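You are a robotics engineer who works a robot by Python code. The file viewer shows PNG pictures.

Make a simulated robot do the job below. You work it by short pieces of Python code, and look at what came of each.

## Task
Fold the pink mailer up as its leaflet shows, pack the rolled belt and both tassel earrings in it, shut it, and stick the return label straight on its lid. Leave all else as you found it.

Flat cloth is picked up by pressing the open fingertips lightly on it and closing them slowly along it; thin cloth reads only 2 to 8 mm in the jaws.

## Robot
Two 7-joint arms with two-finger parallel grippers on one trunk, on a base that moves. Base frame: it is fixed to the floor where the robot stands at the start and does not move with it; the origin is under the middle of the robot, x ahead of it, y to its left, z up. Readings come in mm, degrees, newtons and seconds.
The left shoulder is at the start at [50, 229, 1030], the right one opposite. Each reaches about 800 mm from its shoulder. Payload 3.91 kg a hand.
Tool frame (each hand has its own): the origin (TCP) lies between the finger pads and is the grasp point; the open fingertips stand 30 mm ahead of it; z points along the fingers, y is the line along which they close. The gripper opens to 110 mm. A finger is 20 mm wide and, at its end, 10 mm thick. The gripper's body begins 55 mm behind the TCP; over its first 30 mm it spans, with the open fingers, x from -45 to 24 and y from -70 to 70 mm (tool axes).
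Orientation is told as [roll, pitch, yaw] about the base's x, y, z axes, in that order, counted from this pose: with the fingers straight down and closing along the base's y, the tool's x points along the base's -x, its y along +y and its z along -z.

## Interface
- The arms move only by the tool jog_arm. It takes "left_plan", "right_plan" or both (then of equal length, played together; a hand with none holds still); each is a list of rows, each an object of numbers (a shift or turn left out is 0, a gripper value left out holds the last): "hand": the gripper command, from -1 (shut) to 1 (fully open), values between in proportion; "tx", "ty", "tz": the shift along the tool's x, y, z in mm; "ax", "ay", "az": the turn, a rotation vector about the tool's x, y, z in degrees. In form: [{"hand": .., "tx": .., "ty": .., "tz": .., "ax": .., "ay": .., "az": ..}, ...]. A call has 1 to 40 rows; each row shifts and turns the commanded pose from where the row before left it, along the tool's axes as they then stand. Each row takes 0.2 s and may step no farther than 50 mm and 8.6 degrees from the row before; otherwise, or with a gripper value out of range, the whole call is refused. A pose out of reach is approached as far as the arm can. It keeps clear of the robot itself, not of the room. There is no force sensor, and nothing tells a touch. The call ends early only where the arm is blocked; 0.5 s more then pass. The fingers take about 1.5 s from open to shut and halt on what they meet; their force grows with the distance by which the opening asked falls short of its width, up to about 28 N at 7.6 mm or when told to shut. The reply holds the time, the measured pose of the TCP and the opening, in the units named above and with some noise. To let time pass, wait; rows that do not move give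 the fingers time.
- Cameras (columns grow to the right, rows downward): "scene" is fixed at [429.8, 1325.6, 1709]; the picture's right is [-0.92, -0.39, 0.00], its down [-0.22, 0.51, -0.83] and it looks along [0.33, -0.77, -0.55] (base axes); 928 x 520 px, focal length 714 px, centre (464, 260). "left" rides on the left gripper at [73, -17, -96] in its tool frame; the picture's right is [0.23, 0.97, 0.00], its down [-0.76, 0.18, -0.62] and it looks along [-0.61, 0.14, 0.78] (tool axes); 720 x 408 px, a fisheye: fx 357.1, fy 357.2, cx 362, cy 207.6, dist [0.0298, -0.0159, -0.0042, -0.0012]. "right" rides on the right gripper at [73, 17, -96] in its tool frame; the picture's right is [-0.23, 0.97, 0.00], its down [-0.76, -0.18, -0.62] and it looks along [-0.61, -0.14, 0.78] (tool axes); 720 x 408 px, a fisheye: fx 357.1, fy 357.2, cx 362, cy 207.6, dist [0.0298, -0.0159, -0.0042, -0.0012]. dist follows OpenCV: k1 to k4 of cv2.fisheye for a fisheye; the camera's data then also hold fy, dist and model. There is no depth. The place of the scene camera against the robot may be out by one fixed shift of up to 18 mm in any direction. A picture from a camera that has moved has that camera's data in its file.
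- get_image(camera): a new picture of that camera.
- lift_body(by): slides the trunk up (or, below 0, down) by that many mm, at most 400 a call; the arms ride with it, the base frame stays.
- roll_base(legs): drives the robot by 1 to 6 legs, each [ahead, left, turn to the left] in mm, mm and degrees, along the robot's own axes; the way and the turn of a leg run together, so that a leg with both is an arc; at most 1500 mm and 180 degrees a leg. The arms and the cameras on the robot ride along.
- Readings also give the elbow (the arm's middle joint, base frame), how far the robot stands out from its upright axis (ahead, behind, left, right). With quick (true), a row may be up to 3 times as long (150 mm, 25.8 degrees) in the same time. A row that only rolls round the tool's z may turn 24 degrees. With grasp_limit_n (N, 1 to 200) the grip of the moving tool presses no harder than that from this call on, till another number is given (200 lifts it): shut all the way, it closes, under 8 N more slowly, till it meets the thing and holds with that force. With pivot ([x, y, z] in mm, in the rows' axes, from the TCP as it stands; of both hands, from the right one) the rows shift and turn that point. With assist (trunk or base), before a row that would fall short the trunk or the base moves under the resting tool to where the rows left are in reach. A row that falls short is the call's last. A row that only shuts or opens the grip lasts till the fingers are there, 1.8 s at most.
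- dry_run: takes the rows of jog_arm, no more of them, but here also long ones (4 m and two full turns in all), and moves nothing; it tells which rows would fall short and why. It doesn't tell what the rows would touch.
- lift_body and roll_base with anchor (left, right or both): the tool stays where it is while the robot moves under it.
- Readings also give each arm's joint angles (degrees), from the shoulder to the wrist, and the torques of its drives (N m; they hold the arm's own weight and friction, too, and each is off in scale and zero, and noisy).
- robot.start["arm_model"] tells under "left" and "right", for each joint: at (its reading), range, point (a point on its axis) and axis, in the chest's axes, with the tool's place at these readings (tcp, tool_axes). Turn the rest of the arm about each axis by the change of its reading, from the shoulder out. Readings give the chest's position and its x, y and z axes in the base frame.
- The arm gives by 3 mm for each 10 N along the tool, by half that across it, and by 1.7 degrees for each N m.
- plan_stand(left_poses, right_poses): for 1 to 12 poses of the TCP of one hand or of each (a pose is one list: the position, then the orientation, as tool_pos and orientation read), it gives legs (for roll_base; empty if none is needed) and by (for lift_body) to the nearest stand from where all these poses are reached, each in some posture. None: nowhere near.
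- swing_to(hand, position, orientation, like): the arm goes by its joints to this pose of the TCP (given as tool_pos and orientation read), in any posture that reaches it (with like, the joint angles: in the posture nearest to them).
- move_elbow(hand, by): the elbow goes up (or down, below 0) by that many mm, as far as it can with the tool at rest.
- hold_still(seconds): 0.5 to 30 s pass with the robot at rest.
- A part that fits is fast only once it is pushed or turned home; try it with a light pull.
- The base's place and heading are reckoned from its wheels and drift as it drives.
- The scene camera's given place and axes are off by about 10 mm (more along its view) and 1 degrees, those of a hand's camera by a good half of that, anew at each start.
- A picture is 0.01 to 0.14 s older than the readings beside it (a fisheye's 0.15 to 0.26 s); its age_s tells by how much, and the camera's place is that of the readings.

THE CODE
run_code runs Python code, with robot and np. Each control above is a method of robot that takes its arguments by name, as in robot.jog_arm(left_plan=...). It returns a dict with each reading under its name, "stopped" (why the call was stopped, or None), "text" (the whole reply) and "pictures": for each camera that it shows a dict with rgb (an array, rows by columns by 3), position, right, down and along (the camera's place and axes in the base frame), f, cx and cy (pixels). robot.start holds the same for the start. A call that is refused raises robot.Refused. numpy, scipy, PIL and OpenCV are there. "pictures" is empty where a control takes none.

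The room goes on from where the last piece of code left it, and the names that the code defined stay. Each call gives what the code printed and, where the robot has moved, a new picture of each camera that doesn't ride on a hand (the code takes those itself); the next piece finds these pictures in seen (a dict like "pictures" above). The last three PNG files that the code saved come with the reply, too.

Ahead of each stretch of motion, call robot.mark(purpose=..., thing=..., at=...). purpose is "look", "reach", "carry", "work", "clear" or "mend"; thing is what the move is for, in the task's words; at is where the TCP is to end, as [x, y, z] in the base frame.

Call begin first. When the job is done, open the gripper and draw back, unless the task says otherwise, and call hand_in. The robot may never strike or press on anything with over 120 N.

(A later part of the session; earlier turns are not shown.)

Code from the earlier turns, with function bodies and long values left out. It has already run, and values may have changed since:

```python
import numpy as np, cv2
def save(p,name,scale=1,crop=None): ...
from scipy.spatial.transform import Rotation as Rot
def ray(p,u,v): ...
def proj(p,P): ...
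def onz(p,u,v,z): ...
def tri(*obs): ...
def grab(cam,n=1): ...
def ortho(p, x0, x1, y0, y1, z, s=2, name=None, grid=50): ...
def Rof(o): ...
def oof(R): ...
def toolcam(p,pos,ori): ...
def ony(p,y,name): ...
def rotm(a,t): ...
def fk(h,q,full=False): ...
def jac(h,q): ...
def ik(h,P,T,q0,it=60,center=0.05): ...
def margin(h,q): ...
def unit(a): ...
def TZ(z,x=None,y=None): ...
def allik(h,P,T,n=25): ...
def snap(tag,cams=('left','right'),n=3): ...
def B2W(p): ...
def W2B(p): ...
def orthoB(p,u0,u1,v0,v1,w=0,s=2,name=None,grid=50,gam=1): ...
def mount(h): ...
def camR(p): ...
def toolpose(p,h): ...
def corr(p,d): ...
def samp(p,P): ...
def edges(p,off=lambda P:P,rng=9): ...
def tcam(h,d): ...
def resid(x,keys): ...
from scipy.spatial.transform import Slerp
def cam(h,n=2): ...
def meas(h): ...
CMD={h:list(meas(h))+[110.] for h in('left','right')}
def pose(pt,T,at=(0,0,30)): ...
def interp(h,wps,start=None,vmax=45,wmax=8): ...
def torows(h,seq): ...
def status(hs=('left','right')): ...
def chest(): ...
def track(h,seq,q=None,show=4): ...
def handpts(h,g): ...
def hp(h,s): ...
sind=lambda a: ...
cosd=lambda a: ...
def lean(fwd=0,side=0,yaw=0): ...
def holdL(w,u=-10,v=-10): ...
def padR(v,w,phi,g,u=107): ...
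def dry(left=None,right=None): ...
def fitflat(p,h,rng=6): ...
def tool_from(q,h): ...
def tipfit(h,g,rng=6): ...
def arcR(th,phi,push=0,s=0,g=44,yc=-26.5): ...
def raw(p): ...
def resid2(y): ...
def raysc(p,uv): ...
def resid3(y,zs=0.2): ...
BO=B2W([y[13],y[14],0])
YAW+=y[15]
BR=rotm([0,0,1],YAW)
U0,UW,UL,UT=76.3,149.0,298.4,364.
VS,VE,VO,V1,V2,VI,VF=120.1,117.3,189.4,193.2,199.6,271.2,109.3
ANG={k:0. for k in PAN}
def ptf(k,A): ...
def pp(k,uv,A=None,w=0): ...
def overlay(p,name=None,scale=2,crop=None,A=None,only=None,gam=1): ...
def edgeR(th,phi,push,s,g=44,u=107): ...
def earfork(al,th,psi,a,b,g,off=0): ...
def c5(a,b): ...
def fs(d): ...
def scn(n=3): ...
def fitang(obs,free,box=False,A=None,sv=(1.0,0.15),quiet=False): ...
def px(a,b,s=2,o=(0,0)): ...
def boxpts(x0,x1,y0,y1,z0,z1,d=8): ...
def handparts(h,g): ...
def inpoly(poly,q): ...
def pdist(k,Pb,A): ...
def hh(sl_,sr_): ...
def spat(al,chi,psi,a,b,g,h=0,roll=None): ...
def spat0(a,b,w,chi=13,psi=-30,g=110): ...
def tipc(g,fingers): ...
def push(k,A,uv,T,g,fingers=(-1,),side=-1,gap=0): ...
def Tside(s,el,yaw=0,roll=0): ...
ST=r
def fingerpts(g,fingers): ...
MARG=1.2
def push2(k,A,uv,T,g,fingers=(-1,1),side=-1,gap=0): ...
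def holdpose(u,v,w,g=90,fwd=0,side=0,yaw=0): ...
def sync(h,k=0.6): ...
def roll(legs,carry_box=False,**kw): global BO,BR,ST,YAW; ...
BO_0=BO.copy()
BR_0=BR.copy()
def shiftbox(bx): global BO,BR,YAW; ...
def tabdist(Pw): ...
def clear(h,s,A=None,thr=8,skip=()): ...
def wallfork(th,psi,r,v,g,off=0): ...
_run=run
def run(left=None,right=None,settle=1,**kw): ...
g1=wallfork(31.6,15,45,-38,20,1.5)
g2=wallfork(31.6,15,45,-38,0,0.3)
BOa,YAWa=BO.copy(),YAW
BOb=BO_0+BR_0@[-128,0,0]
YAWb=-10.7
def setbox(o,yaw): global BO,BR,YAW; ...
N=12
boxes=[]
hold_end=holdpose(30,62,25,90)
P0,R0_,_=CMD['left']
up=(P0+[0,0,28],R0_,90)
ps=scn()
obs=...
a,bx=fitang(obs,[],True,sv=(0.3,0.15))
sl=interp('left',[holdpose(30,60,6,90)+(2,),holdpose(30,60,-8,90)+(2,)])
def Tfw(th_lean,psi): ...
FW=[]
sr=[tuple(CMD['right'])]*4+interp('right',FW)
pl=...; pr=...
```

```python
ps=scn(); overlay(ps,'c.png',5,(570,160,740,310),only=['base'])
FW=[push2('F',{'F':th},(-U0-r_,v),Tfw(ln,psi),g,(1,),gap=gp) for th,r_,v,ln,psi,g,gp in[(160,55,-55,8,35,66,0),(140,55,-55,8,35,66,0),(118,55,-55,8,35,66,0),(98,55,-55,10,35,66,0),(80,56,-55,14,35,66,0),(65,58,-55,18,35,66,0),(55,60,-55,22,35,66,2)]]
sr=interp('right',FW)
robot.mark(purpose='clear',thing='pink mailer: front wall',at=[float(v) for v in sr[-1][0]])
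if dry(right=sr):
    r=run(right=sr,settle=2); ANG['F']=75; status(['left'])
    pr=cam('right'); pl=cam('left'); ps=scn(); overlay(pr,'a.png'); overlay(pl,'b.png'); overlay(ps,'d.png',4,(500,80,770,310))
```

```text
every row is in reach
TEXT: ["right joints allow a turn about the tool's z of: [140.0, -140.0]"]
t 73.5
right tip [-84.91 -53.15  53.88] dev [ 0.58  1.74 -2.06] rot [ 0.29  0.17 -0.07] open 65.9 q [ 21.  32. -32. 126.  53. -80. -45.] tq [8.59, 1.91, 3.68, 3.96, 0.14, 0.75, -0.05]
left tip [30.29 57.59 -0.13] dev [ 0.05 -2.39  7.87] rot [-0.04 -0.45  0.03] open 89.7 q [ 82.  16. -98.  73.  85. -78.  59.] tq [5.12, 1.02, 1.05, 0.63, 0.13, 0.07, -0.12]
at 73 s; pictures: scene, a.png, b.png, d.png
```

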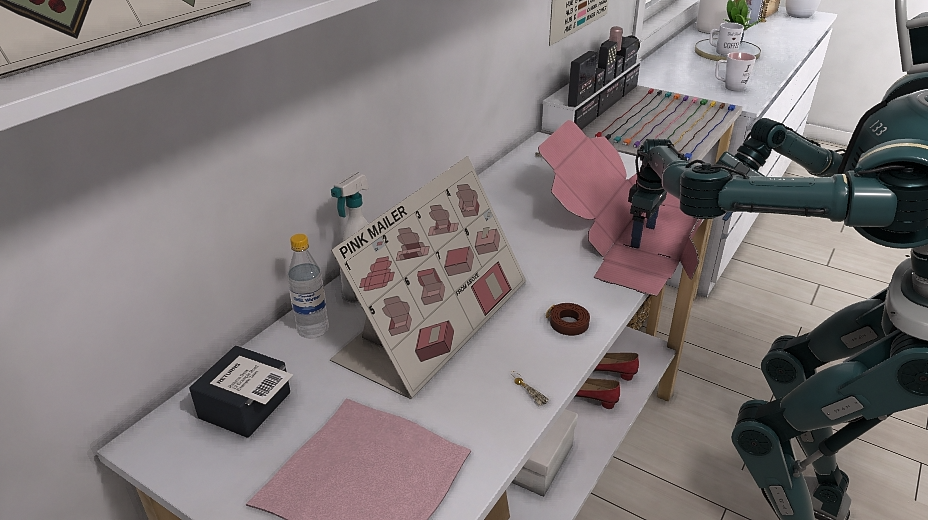

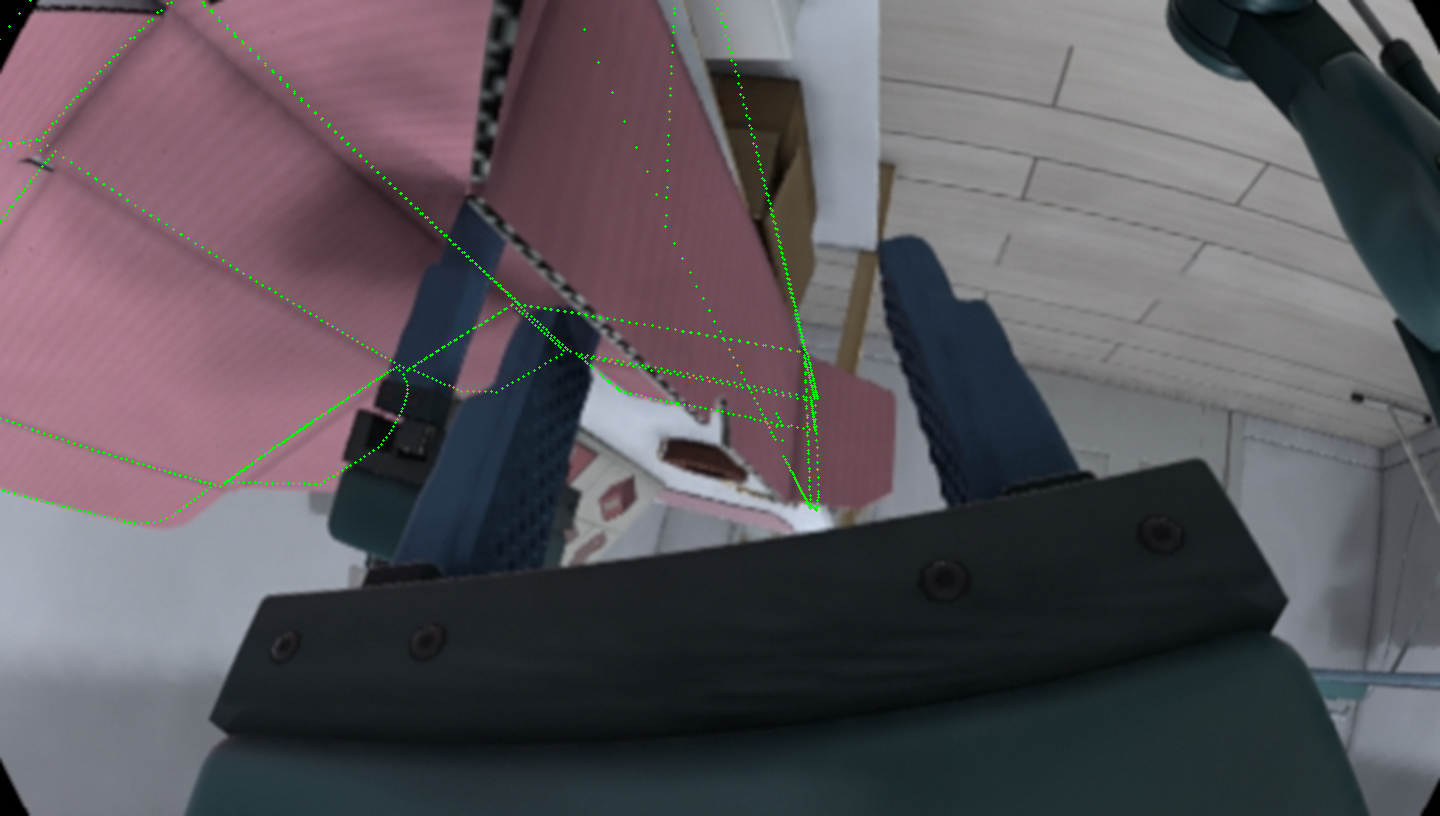

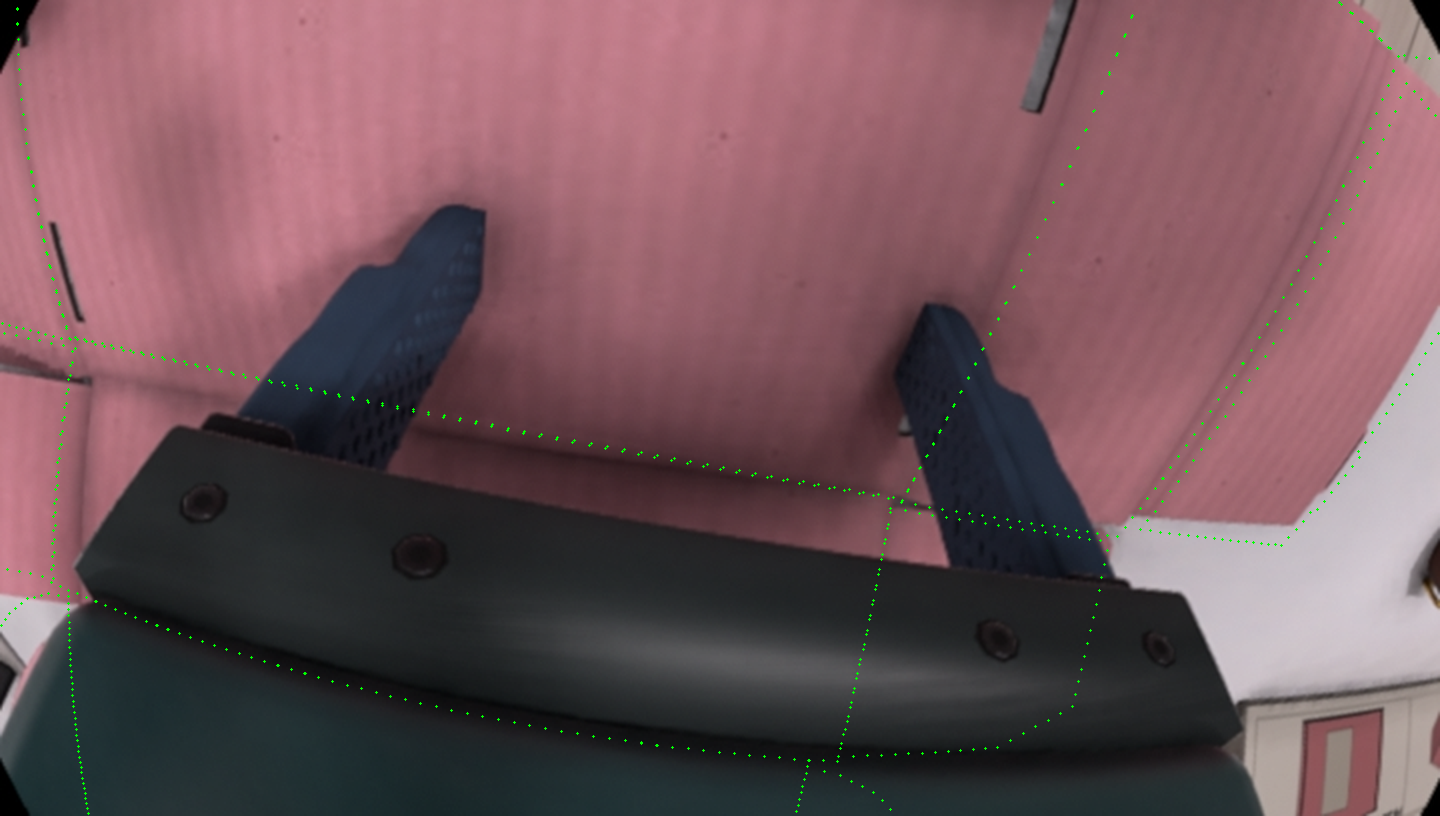

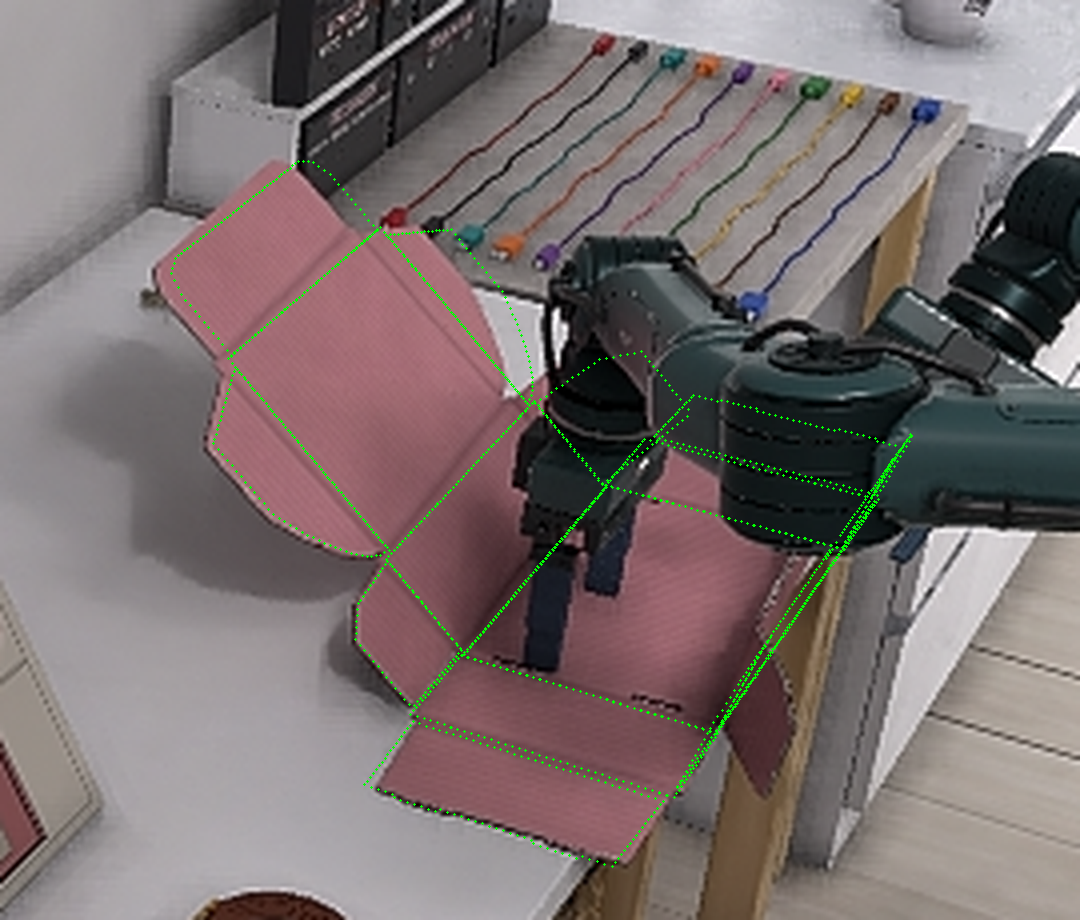

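```python
obs=[(pl,'base',(-24,113.5),px(1031,110)),(pl,'base',(24,-113.5),px(53,223)),(pl,'base',(56,-113.5),px(81,320)),(pl,'iL',(70.5,VI),px(1295,524)),(pl,'base',(56,113.5),px(905,435)),(pl,'B',(79,-VE),px(90,384)),(pl,'base',(-24,-113.5),px(24,45))]
a,bx=fitang(obs,[],True,sv=(0.3,0.15)); shiftbox(bx)
ANG.update(F=95,eFL=-25,eFR=-25); o7=(500,80)
obs=[(pr,'F',(-UW,-VE),px(470,197)),(pr,'F',(-UW,-10),px(702,418)),(pr,'F',(-UW,VE),px(797,505)),(pr,'eFL',(-82,VO),px(893,394)),(pr,'eFL',(-130,VO),px(890,490)),(pr,'F',(-U0,VE),px(808,356)),(pr,'B',(UW,-VF),px(52,168)),(pr,'B',(79,-VE),px(162,12)),
  (ps,'eFL',(-82,VO),px(769,797,4,o7)),(ps,'eFL',(-130,VO),px(795,730,4,o7)),(ps,'lid',(UL,VF),px(220,360,4,o7)),(ps,'lid',(UL,-VF),px(353,229,4,o7)),(ps,'B',(UW,VF),px(384,554,4,o7)),(ps,'iL',(70.5,VI),px(376,791,4,o7)),(ps,'iL',(-70.5,VI),px(620,862,4,o7))]
a,bx=fitang(obs,['F','eFL','B','lid'],False,sv=(2,0.2)); ANG.update(a)
overlay(pr,'a.png')
```

```text
{} box [ 7.51 -3.82  3.5 ] [0.83 0.64 0.2 ] 
res [ 0.1  0.2 -1.1 -1.9 -0.8  0.4  0.8  0.6  0.5  0.2  0.1  0.1 -0.5  0.8]
box [ 558.19 -232.77  800.4 ] -6.52
{'F': (81.1, 0.8), 'eFL': (-34.8, 1.3), 'B': (42.0, 1.2), 'lid': (-0.8, 1.9)} box [0.03 0.04 0.  ] [0.3  0.3  0.09] 
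res [-0.2 -0.2  1.9  4.3 -4.9 -0.1  0.6  1.7  0.3 -0.2 -4.4 -6.2  0.8  0.
 -0.2 -0.6 -1.3  0.3 -0.5 -0.  -0.2  0.5  0.  -0.9  0.4  0.   0.2 -0.4
  2.6  0.2]
at 73 s; pictures: a.png
```

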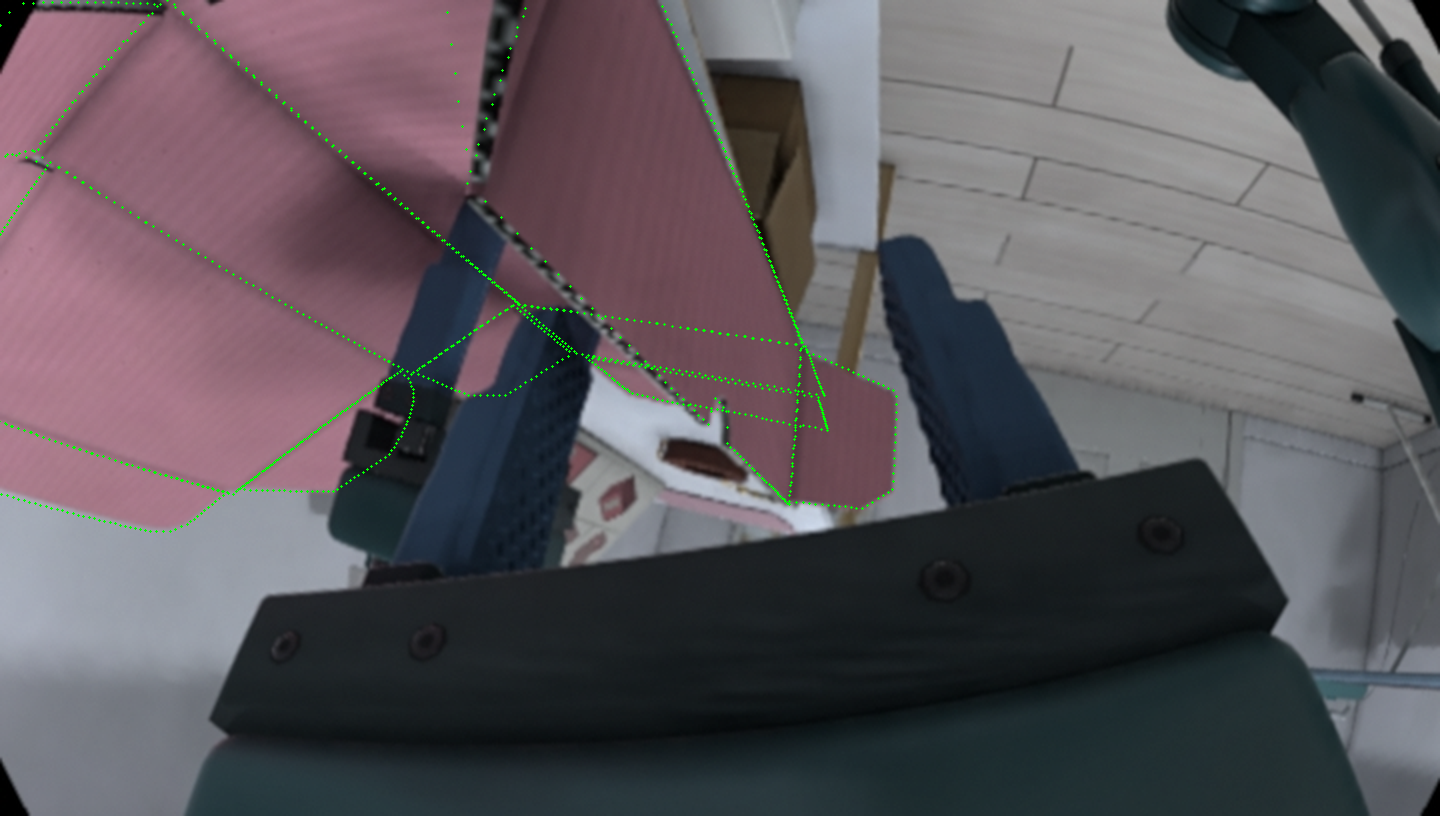

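```python
ANG['eFR']=-28
def Tfront(s,al,psi):
    "hand of side s in the front wall's plane, camera outward"
    e=np.array([-cosd(al),0,sind(al)]); o=np.array([0,s,0.])
    return TZ(-e*cosd(psi)-o*sind(psi),x=o*cosd(psi)-e*sind(psi))
def earpinch(s,th,psi=15,a=52,b=26,gap=0,extra=0,gmin=30,al=None):
    h='left' if s>0 else 'right'; k='eF'+('L' if s>0 else 'R'); al=ANG['F'] if al is None else al; T=Tfront(s,al,psi); fi=s   # inner finger
    g=50
    for i in range(2):
        P,R,_=push2(k,{k:th,'F':al},(-U0-b,s*(VE+a)),T,g,(fi,),gap=gap)
        pad=W2B(P+R@[0,fi*g/2,30]); n=np.array([sind(al),0,cosd(al)])
        g=max(gmin,(pad-[-U0,0,-0.8])@n+0.8+MARG+extra)
    return push2(k,{k:th,'F':al},(-U0-b,s*(VE+a)),T,g,(fi,),gap=gap)
T=Tfront(-1,81,15); print(T[:,1])
def earpath(s):
    return [(th,earpinch(s,th,gap=gp,extra=ex,gmin=gm)) for th,gp,ex,gm in[(-32,9,0,20),(-10,0,20,24),(15,0,20,34),(40,0,16,46),(65,0,12,30),(88,0,6,30),(110,0,2,20),(130,0,0,20),(147,0,0,10),(158,0,0,10),(163,0,0,10)]]
EP=earpath(-1)
for th,s in EP: print(th,round(s[2]),W2B(s[0]+s[1]@[0,0,30]),clear('right',s,{'eFR':th}),hh(CMD['left'],s))
sync('right',0.6)
s0=EP[0][1]; up=lambda s,d,g=None:(s[0]+[0,0,d],s[1],s[2] if g is None else g)
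cur=CMD['right']
app=interp('right',[(cur[0]+BR@[-5,-22,42],BR@Tfront(-1,75,28),55,2),up(s0,48,24)+(3,),s0+(2,)])
print([clear('right',s) for s in app])
rel=[earpinch(-1,140,extra=1,gmin=10),earpinch(-1,110,extra=3),earpinch(-1,85,extra=6,gap=3),earpinch(-1,78,extra=8,gap=14,b=45)]
seq=app+interp('right',[s for t,s in EP[1:]]+rel,start=app[-1]); print(len(seq)); track('right',seq,show=4); dry(right=seq)
```

```text
[-0.99  0.   -0.16]
-32 20 [-146.82 -145.3    14.53]  165
-10 24 [-120.55 -165.74   18.62] f-/eFR 1 171
15 34 [-100.27 -170.92   21.78] f-/eFR 1 168
40 46 [ -83.14 -164.94   24.45] f-/eFR 0 155
65 52 [ -68.5  -150.51   26.73] f-/eFR 0 136
88 56 [ -60.76 -130.85   27.93] f-/eFR 1, f+/F 8, f+/eFR 8 115
110 53 [ -58.01 -111.21   28.36] f-/eFR 1, f+/F 3, f+/eFR 3 97
130 46 [-59.78 -93.05  28.09] f-/eFR 1, f+/F 1, f+/eFR 2 83
147 35 [-64.87 -79.47  27.29] f-/eFR 1, f+/F 1 75
158 26 [-69.37 -72.58  26.59] f-/eFR 1, f+/F 1 69
163 21 [-71.67 -70.1   26.23] f-/eFR 1, f+/F 1 67
['', '', '', '', '', '', '']
21
0 [ 41.  46. -50. 126.  64. -72. -34.] err 0.0 marg 18
4 [ 59.  60. -67. 131.  75. -78. -29.] err 0.0 marg 13
8 [ 52.  58. -64. 118.  72. -75. -40.] err 0.0 marg 26
12 [ 60.  44. -70. 109.  71. -78. -35.] err 0.0 marg 35
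16 [ 62.  40. -74. 111.  68. -78. -28.] err 0.0 marg 33
20 [ 60.  52. -67. 112.  76. -78. -40.] err 0.0 marg 32
every row is in reach
at 73 s; pictures: scene
```

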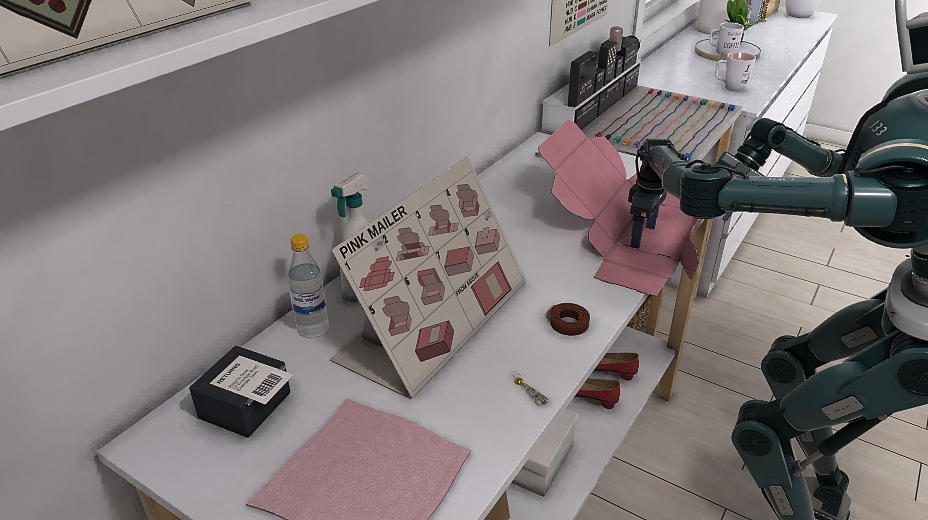

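```python
robot.mark(purpose='reach',thing='pink mailer: front right ear',at=[float(v) for v in s0[0]])
r=run(right=interp('right',[(cur[0]+BR@[-5,-22,42],BR@Tfront(-1,75,28),55,2),up(s0,62,24)+(3,)]))
pr=cam('right'); overlay(pr,'a.png')
```

```text
TEXT: ["right joints allow a turn about the tool's z of: [210.0, -140.0]"]
t 75.1
right tip [-147.51 -145.27   76.94] dev [-0.72 -0.04  0.39] rot [ 0.11 -0.11  0.13] open 23.7 q [ 34.  48. -35. 131.  69. -99. -35.] tq [8.63, 3.04, 3.87, 1.82, 0.08, 0.22, -0.05]
at 75 s; pictures: scene, a.png
```

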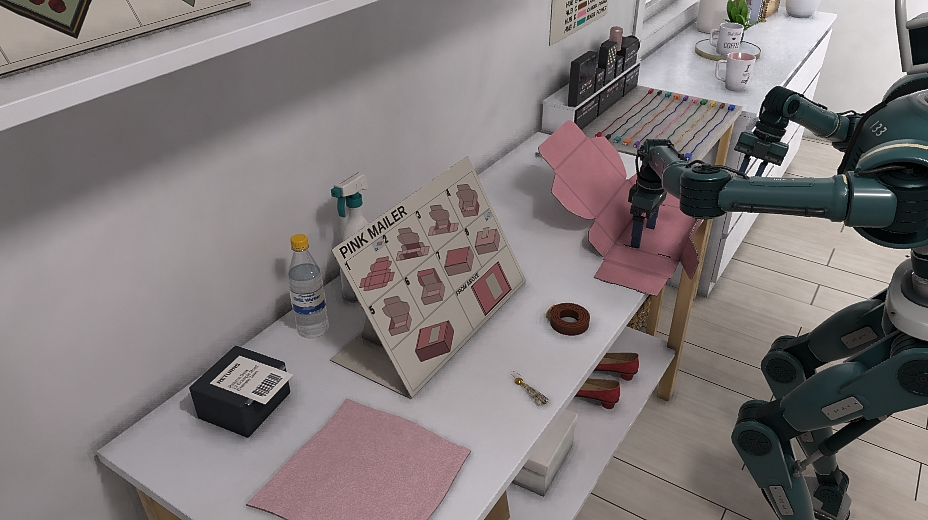

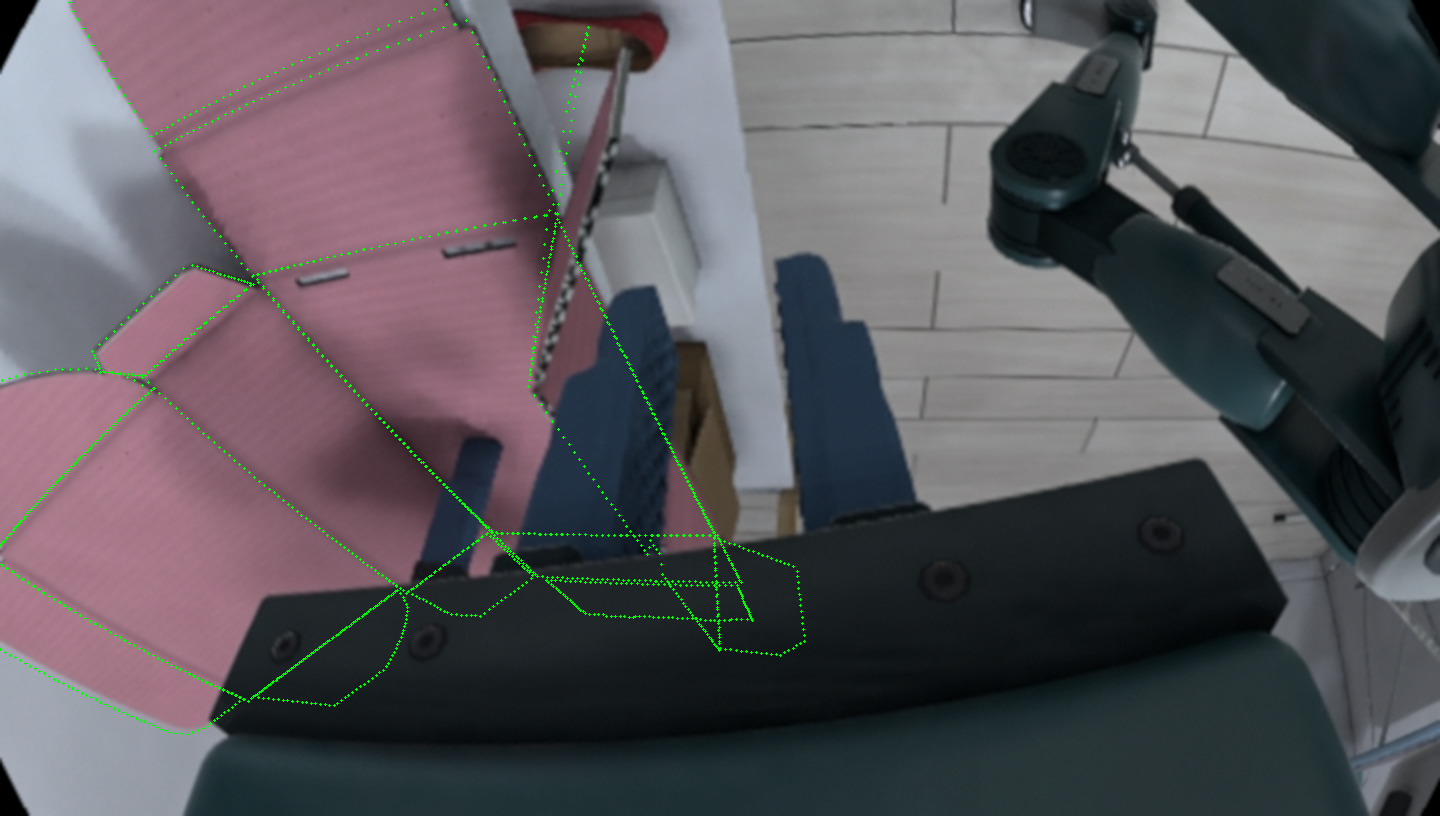

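```python
ANG['eFR']=-37
s0=earpinch(-1,-38,gap=7,gmin=24); s1=earpinch(-1,-28,gmin=24)
seq=interp('right',[up(s0,45),s0+(2,),s1]+[s for t,s in EP[1:]]+[EP[-1][1]]+rel)
print([clear('right',s) for s in seq[:3]])
robot.mark(purpose='work',thing='pink mailer: fold in the front right ear',at=[float(v) for v in EP[-1][1][0]])
if dry(right=seq):
    r=run(right=seq,settle=2); ANG['eFR']=80
    pr=cam('right'); pl=cam('left'); overlay(pr,'a.png'); overlay(pl,'b.png')
```

```text
['', '', '']
every row is in reach
TEXT: ["right joints allow a turn about the tool's z of: [230.0, -130.0]"]
t 79.3
right tip [ -66.57 -154.13   45.  ] dev [ 1.06 -0.6  -1.09] rot [-0.03 -0.13  0.07] open 51.3 q [ 40.  42. -40. 112.  64. -95. -46.] tq [10.92, 3.68, 5.32, 3.08, 0.14, 0.17, -0.04]
at 79 s; pictures: scene, a.png, b.png
```

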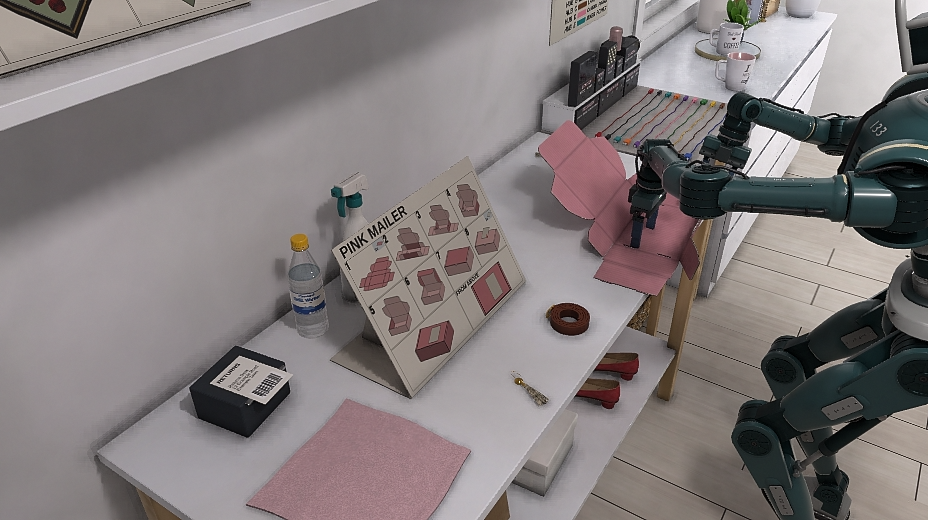

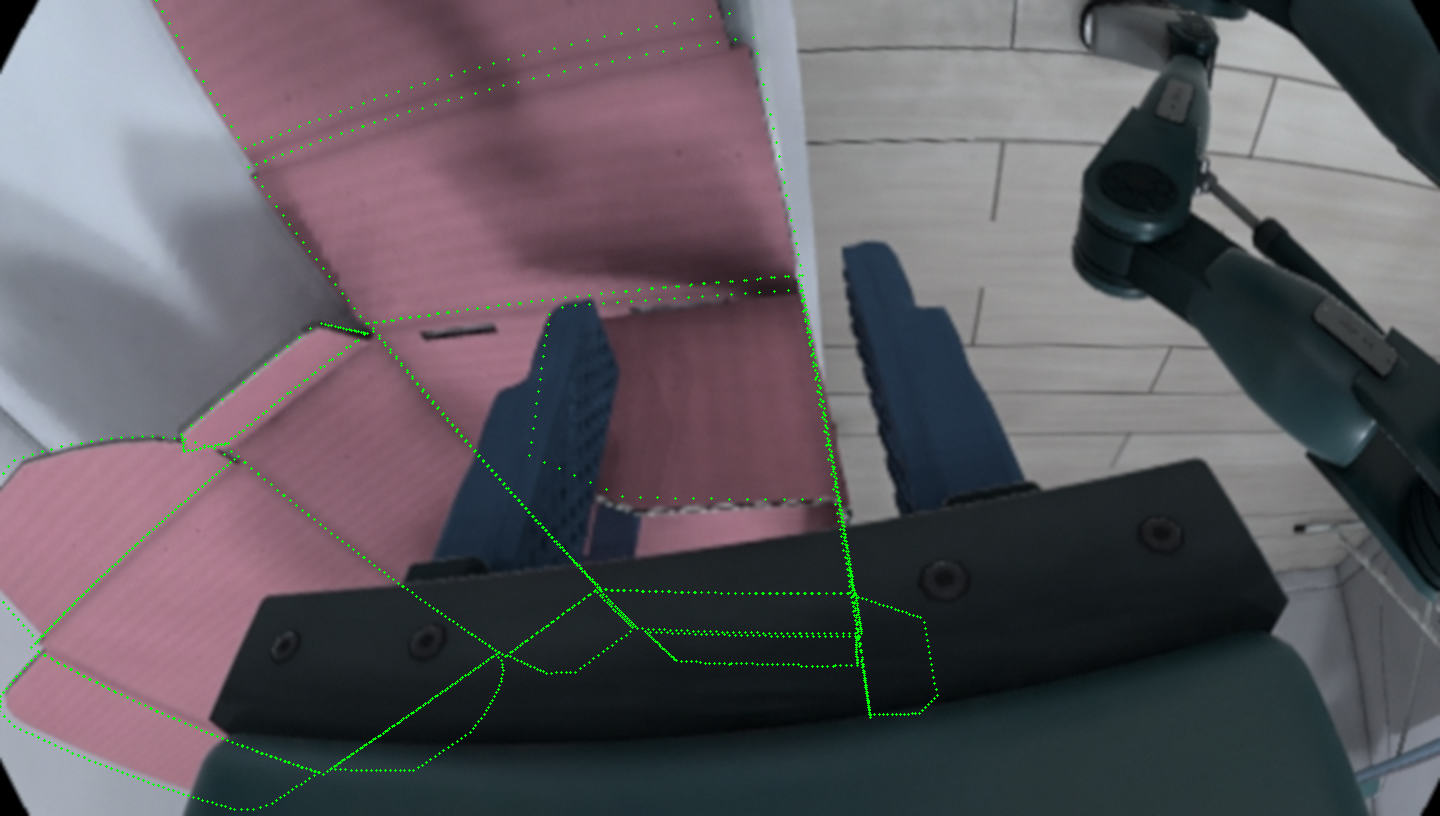

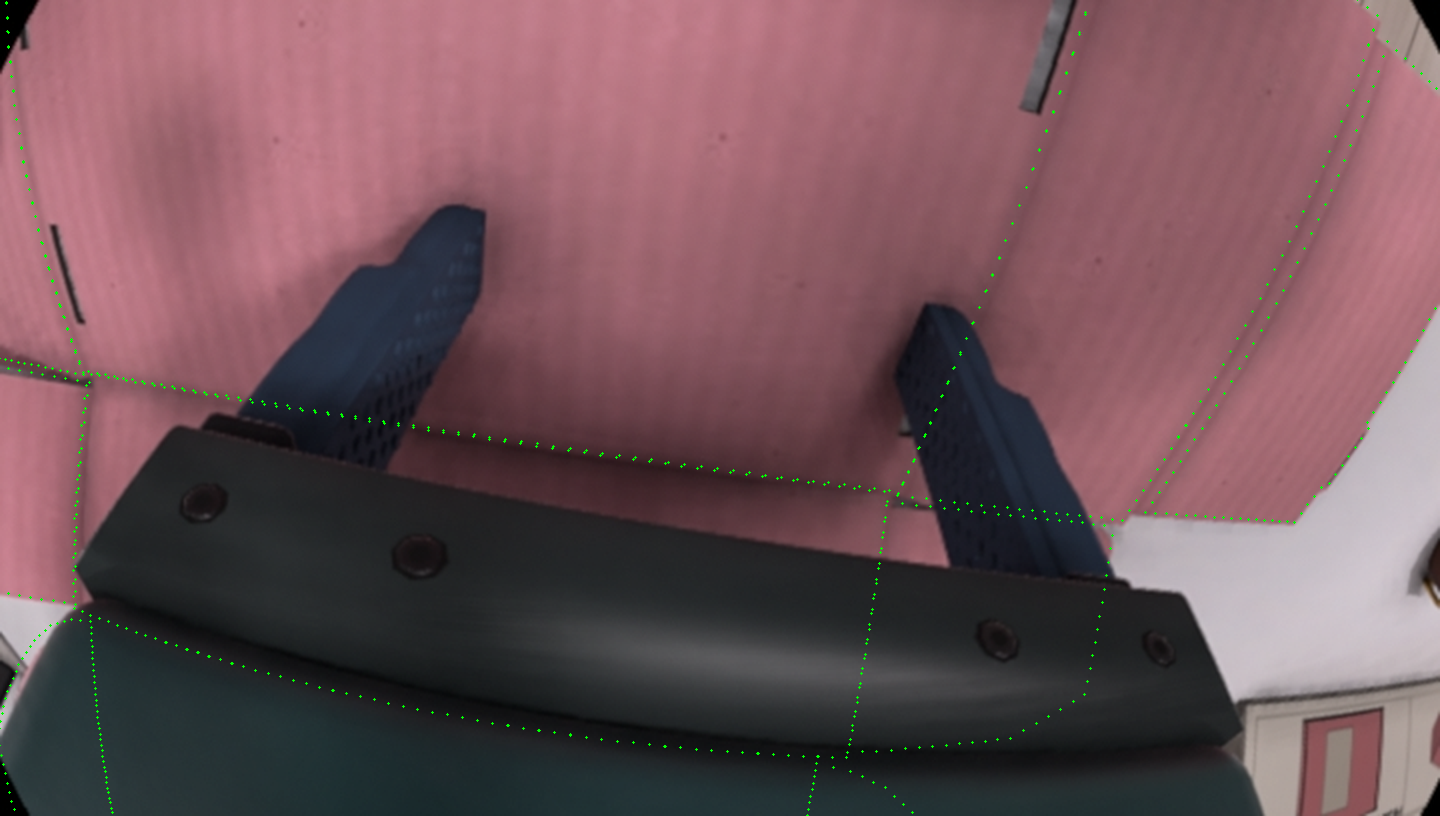

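```python
ANG.update(eFR=84,F=80.5,eBR=50)
def eargrip(s,al,th,psi,a,b,g,off=0):
    e1=np.array([cosd(al),0,sind(al)]); n=np.array([-sind(al),0,cosd(al)]); o=np.array([0,s,0.])
    d=o*cosd(th)+n*sind(th); m=n*cosd(th)-o*sind(th)
    T=TZ(-d*cosd(psi)-e1*sind(psi),y=-s*m)
    return (*pose(np.array([U0,s*VE,-0.8])+d*a+e1*b+m*off,T),g)
c,C=chest()
for th in(50,70,90):
  for psi in(60,66,72):
    for dx in(0,50):
        s=eargrip(-1,42,th,psi,38,6,20); q,e=ik('right',C.T@(s[0]-c)-[dx,0,0],C.T@s[1],[70,15,-60,40,60,-100,20],100)
        print(th,psi,dx,q.round(),round(e,1),clear('right',s,{'eBR':th}) if dx==0 else '')
for th in(75,90):
  for psi in(60,66,72):
    s=eargrip(-1,87,th,psi,38,4,2.5); print(th,psi,clear('right',s,{'eBR':th,'B':87},skip=('eBR',),thr=12),W2B(s[0]+s[1]@[0,0,30]))
```

```text
50 60 0 [  71.    5.  -41.   22.   61. -108.  -24.] 18.3 
50 60 50 [  68.   19.  -64.   48.   89. -104.   -9.] 0.0 
50 66 0 [  72.    5.  -47.   22.   64. -112.  -23.] 39.8 body/fR 7
50 66 50 [  70.   13.  -63.   36.   85. -110.  -14.] 0.0 
50 72 0 [  78.   -1.  -52.    6.   63. -110.  -31.] 51.6 body/fR -1
50 72 50 [  74.    0.  -48.   13.   62. -115.  -27.] 0.0 
70 60 0 [  74.    5.  -58.   27.   71. -105.   -1.] 0.0 
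70 60 50 [  71.   20.  -72.   58.   88. -102.   16.] 0.0 
70 66 0 [  80.   -5.  -50.    3.   58. -106.  -12.] 16.1 
70 66 50 [  72.   15.  -71.   47.   87. -107.   12.] 0.0 
70 72 0 [  80.   -6.  -55.    2.   60. -109.  -13.] 41.0 
70 72 50 [  73.    7.  -67.   32.   80. -113.    4.] 0.0 
90 60 0 [  75.    2.  -65.   30.   69. -105.   21.] 0.0 
90 60 50 [  75.   16.  -78.   59.   84. -103.   38.] 0.0 
90 66 0 [  80.  -10.  -52.    2.   52. -105.    7.] 13.2 
90 66 50 [  74.   11.  -76.   48.   84. -108.   33.] 0.0 
90 72 0 [  80.   -9.  -57.    2.   57. -109.    7.] 38.6 
90 72 50 [  74.    4.  -71.   34.   79. -114.   25.] 0.0 
75 60 f-/table 2, f-/base 9, f-/oR 0, f+/table 3, f+/base 1, f+/eFR 9, f+/oR 1, body/eFR 2, cam/F 8, cam/eFR 8 [  39.85 -127.14    5.12]
75 66 f-/table 3, f-/base 9, f-/oR 1, f+/table 4, f+/base 2, f+/oR 2, body/eFR 10 [  39.85 -127.14    5.12]
75 72 f-/table 4, f-/base 9, f-/oR 2, f+/table 5, f+/base 3, f+/oR 3 [  39.85 -127.14    5.12]
90 60 f-/table 3, f-/base 1, f-/eFR 10, f-/oR 1, f+/table 3, f+/base 1, f+/oR 3, body/eFR 3, cam/F 1, cam/eFR 3 [  38.56 -117.3     5.18]
90 66 f-/table 4, f-/base 2, f-/oR 2, f+/table 4, f+/base 2, f+/oR 4, body/eFR 11, cam/F 11 [  38.56 -117.3     5.18]
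90 72 f-/table 5, f-/base 3, f-/oR 3, f+/table 5, f+/base 3, f+/oR 4 [  38.56 -117.3     5.18]
at 79 s; pictures: none, as the robot has not moved
```

```python
ANG['eFL']=-35
ql=np.array(ST['left_joint angles'])
for dx,dz in((55,0),(55,60),(70,40)):
    s=eargrip(-1,42,50,64,37,6,20); q,e=ik('right',C.T@(s[0]-c)-[dx,0,dz],C.T@s[1],[70,15,-60,40,60,-100,20],100); print(dx,dz,'R',q.round(),round(e,1))
    for nm_,s in(('ear0',up(earpinch(1,-37,psi=20,gap=7,gmin=24),55)),('ear0b',earpinch(1,-37,psi=20,gap=7,gmin=24)),('ear163',earpinch(1,163,gmin=10)),('side',(*pose([-66,225,-22],Tside(1,35,45)),0))):
        q,e=ik('left',C.T@(s[0]-c)-[dx,0,dz],C.T@s[1],[50,45,-50,120,70,-85,140] if nm_!='side' else [10,50,-40,120,40,-50,110],100); print('   ',nm_,q.round(),round(e,1))
```

```text
55 0 R [  69.   16.  -65.   43.   88. -107.  -11.] 0.0
    ear0 [ 54.  60. -69. 144.  63. -78.  -4.] 41.7
    ear0b [ 38.  58. -67. 144.  50. -75.  -9.] 0.0
    ear163 [ 62.  39. -80. 125.  59. -80.  -3.] 0.0
    side [ -4.  79. -44. 128.  -3. -13.  57.] 0.0
55 60 R [  64.   11.  -58.   32.   78. -104.  -19.] 0.0
    ear0 [ 37.  58. -66. 143.  49. -75. -10.] 0.0
    ear0b [ 24.  55. -63. 137.  41. -71. -16.] 0.0
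    ear163 [ 48.  37. -76. 120.  49. -79.  -9.] 0.0
    side [ -8.  68. -43. 118.  -2.  -9.  47.] 0.0
70 40 R [  65.   18.  -65.   46.   87. -104.  -11.] 0.0
    ear0 [ 40.  60. -67. 144.  51. -77.  -6.] 39.8
    ear0b [ 25.  57. -64. 142.  41. -73. -12.] 0.0
    ear163 [ 52.  38. -78. 125.  51. -80.  -5.] 0.0
    side [-13.  72. -40. 123. -11. -11.  57.] 0.0
at 79 s; pictures: none, as the robot has not moved
```

```python
def back_(s,d,g=None): return (s[0]-s[1][:,2]*d,s[1],s[2] if g is None else g)
G0=eargrip(-1,42,50,64,37,7,24); pre=back_(G0,72); print(clear('right',pre,thr=15),hh(CMD['left'],pre))
fw=np.array(ST['chest axes'])[0]*55
pre0=(pre[0]-fw,pre[1],24)
sync('right',0.5); cur=CMD['right']
seq=interp('right',[(cur[0]+BR@[8,-12,45],cur[1]@Rot.from_rotvec(0.2*Rot.from_matrix(cur[1].T@pre[1]).as_rotvec()).as_matrix(),45,2),pre0])
print(len(seq),[clear('right',s) for s in seq],[hh(CMD['left'],s) for s in seq]); 
q,e=ik('right',C.T@(pre[0]-c)-[55,0,0],C.T@pre[1],[70,15,-60,40,60,-100,20],100); print(q.round(),e)
dry(right=seq)
```

```text
138
10 ['', '', '', '', '', '', '', '', '', ''] [151, 160, 159, 152, 144, 138, 134, 131, 128, 126]
[  78.    8.  -56.   23.   77. -115.  -21.] 1.423400001291113
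every row is in reach
at 79 s; pictures: scene
```

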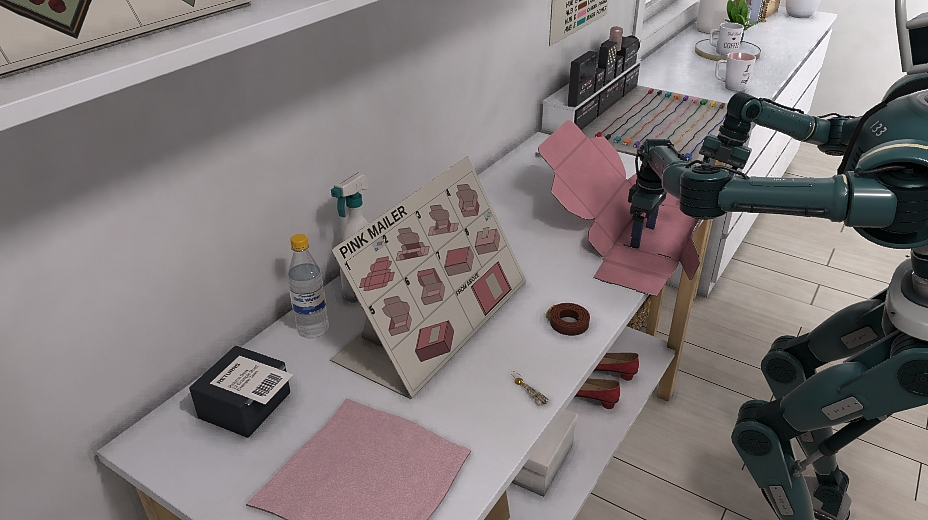

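```python
pre=eargrip(-1,42,50,60,98,20,26); pre0=(pre[0]-fw,pre[1],26)
seq=interp('right',[(cur[0]+BR@[6,-16,10],cur[1]@Rot.from_rotvec(0.12*Rot.from_matrix(cur[1].T@pre[1]).as_rotvec()).as_matrix(),48,1),pre0])
print(len(seq),[clear('right',s) for s in seq],clear('right',pre,thr=20))
robot.mark(purpose='reach',thing='pink mailer: back right ear, to hold the back wall upright',at=[float(v) for v in G0[0]])
if dry(right=seq):
    r=run(right=seq,settle=0)
    r=roll([[55,0,0]],anchor='left')
    pr=cam('right'); pl=cam('left'); overlay(pr,'a.png'); overlay(pl,'b.png')
```

```text
10 ['', '', '', '', '', '', '', '', '', ''] 
every row is in reach
TEXT: ["right joints allow a turn about the tool's z of: [170.0, -160.0]"]
t 81.7
right tip [ -14.5  -173.68   66.89] dev [-0.38  2.51 -1.53] rot [ 0.24  0.44 -0.  ] open 25.9 q [  71.   30.  -66.   61.   97. -107.   -4.] tq [14.6, 1.31, 5.22, 2.22, 0.38, -0.14, 0.03]
None [  69.2 -128.9  -10.9] [ 122.2 -143.2  -10.8]
left tip [27.46 61.95  1.35] dev [ 0.93 -0.35  9.35] rot [-0.06 -0.36  0.02] open 89.8 q [ 83.  21. -99.  89.  83. -78.  70.] tq [4.3, -0.33, 1.51, 0.44, -0.01, 0.49, -0.09]
right tip [  40.9  -178.74   68.7 ] dev [0.15 4.83 0.38] rot [ 0.14  0.01 -0.06] open 25.9 q [  71.   30.  -66.   62.   97. -107.   -4.] tq [15.21, 1.24, 5.05, 2.2, 0.47, -0.17, 0.03]
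at 84 s; pictures: scene, a.png, b.png
```

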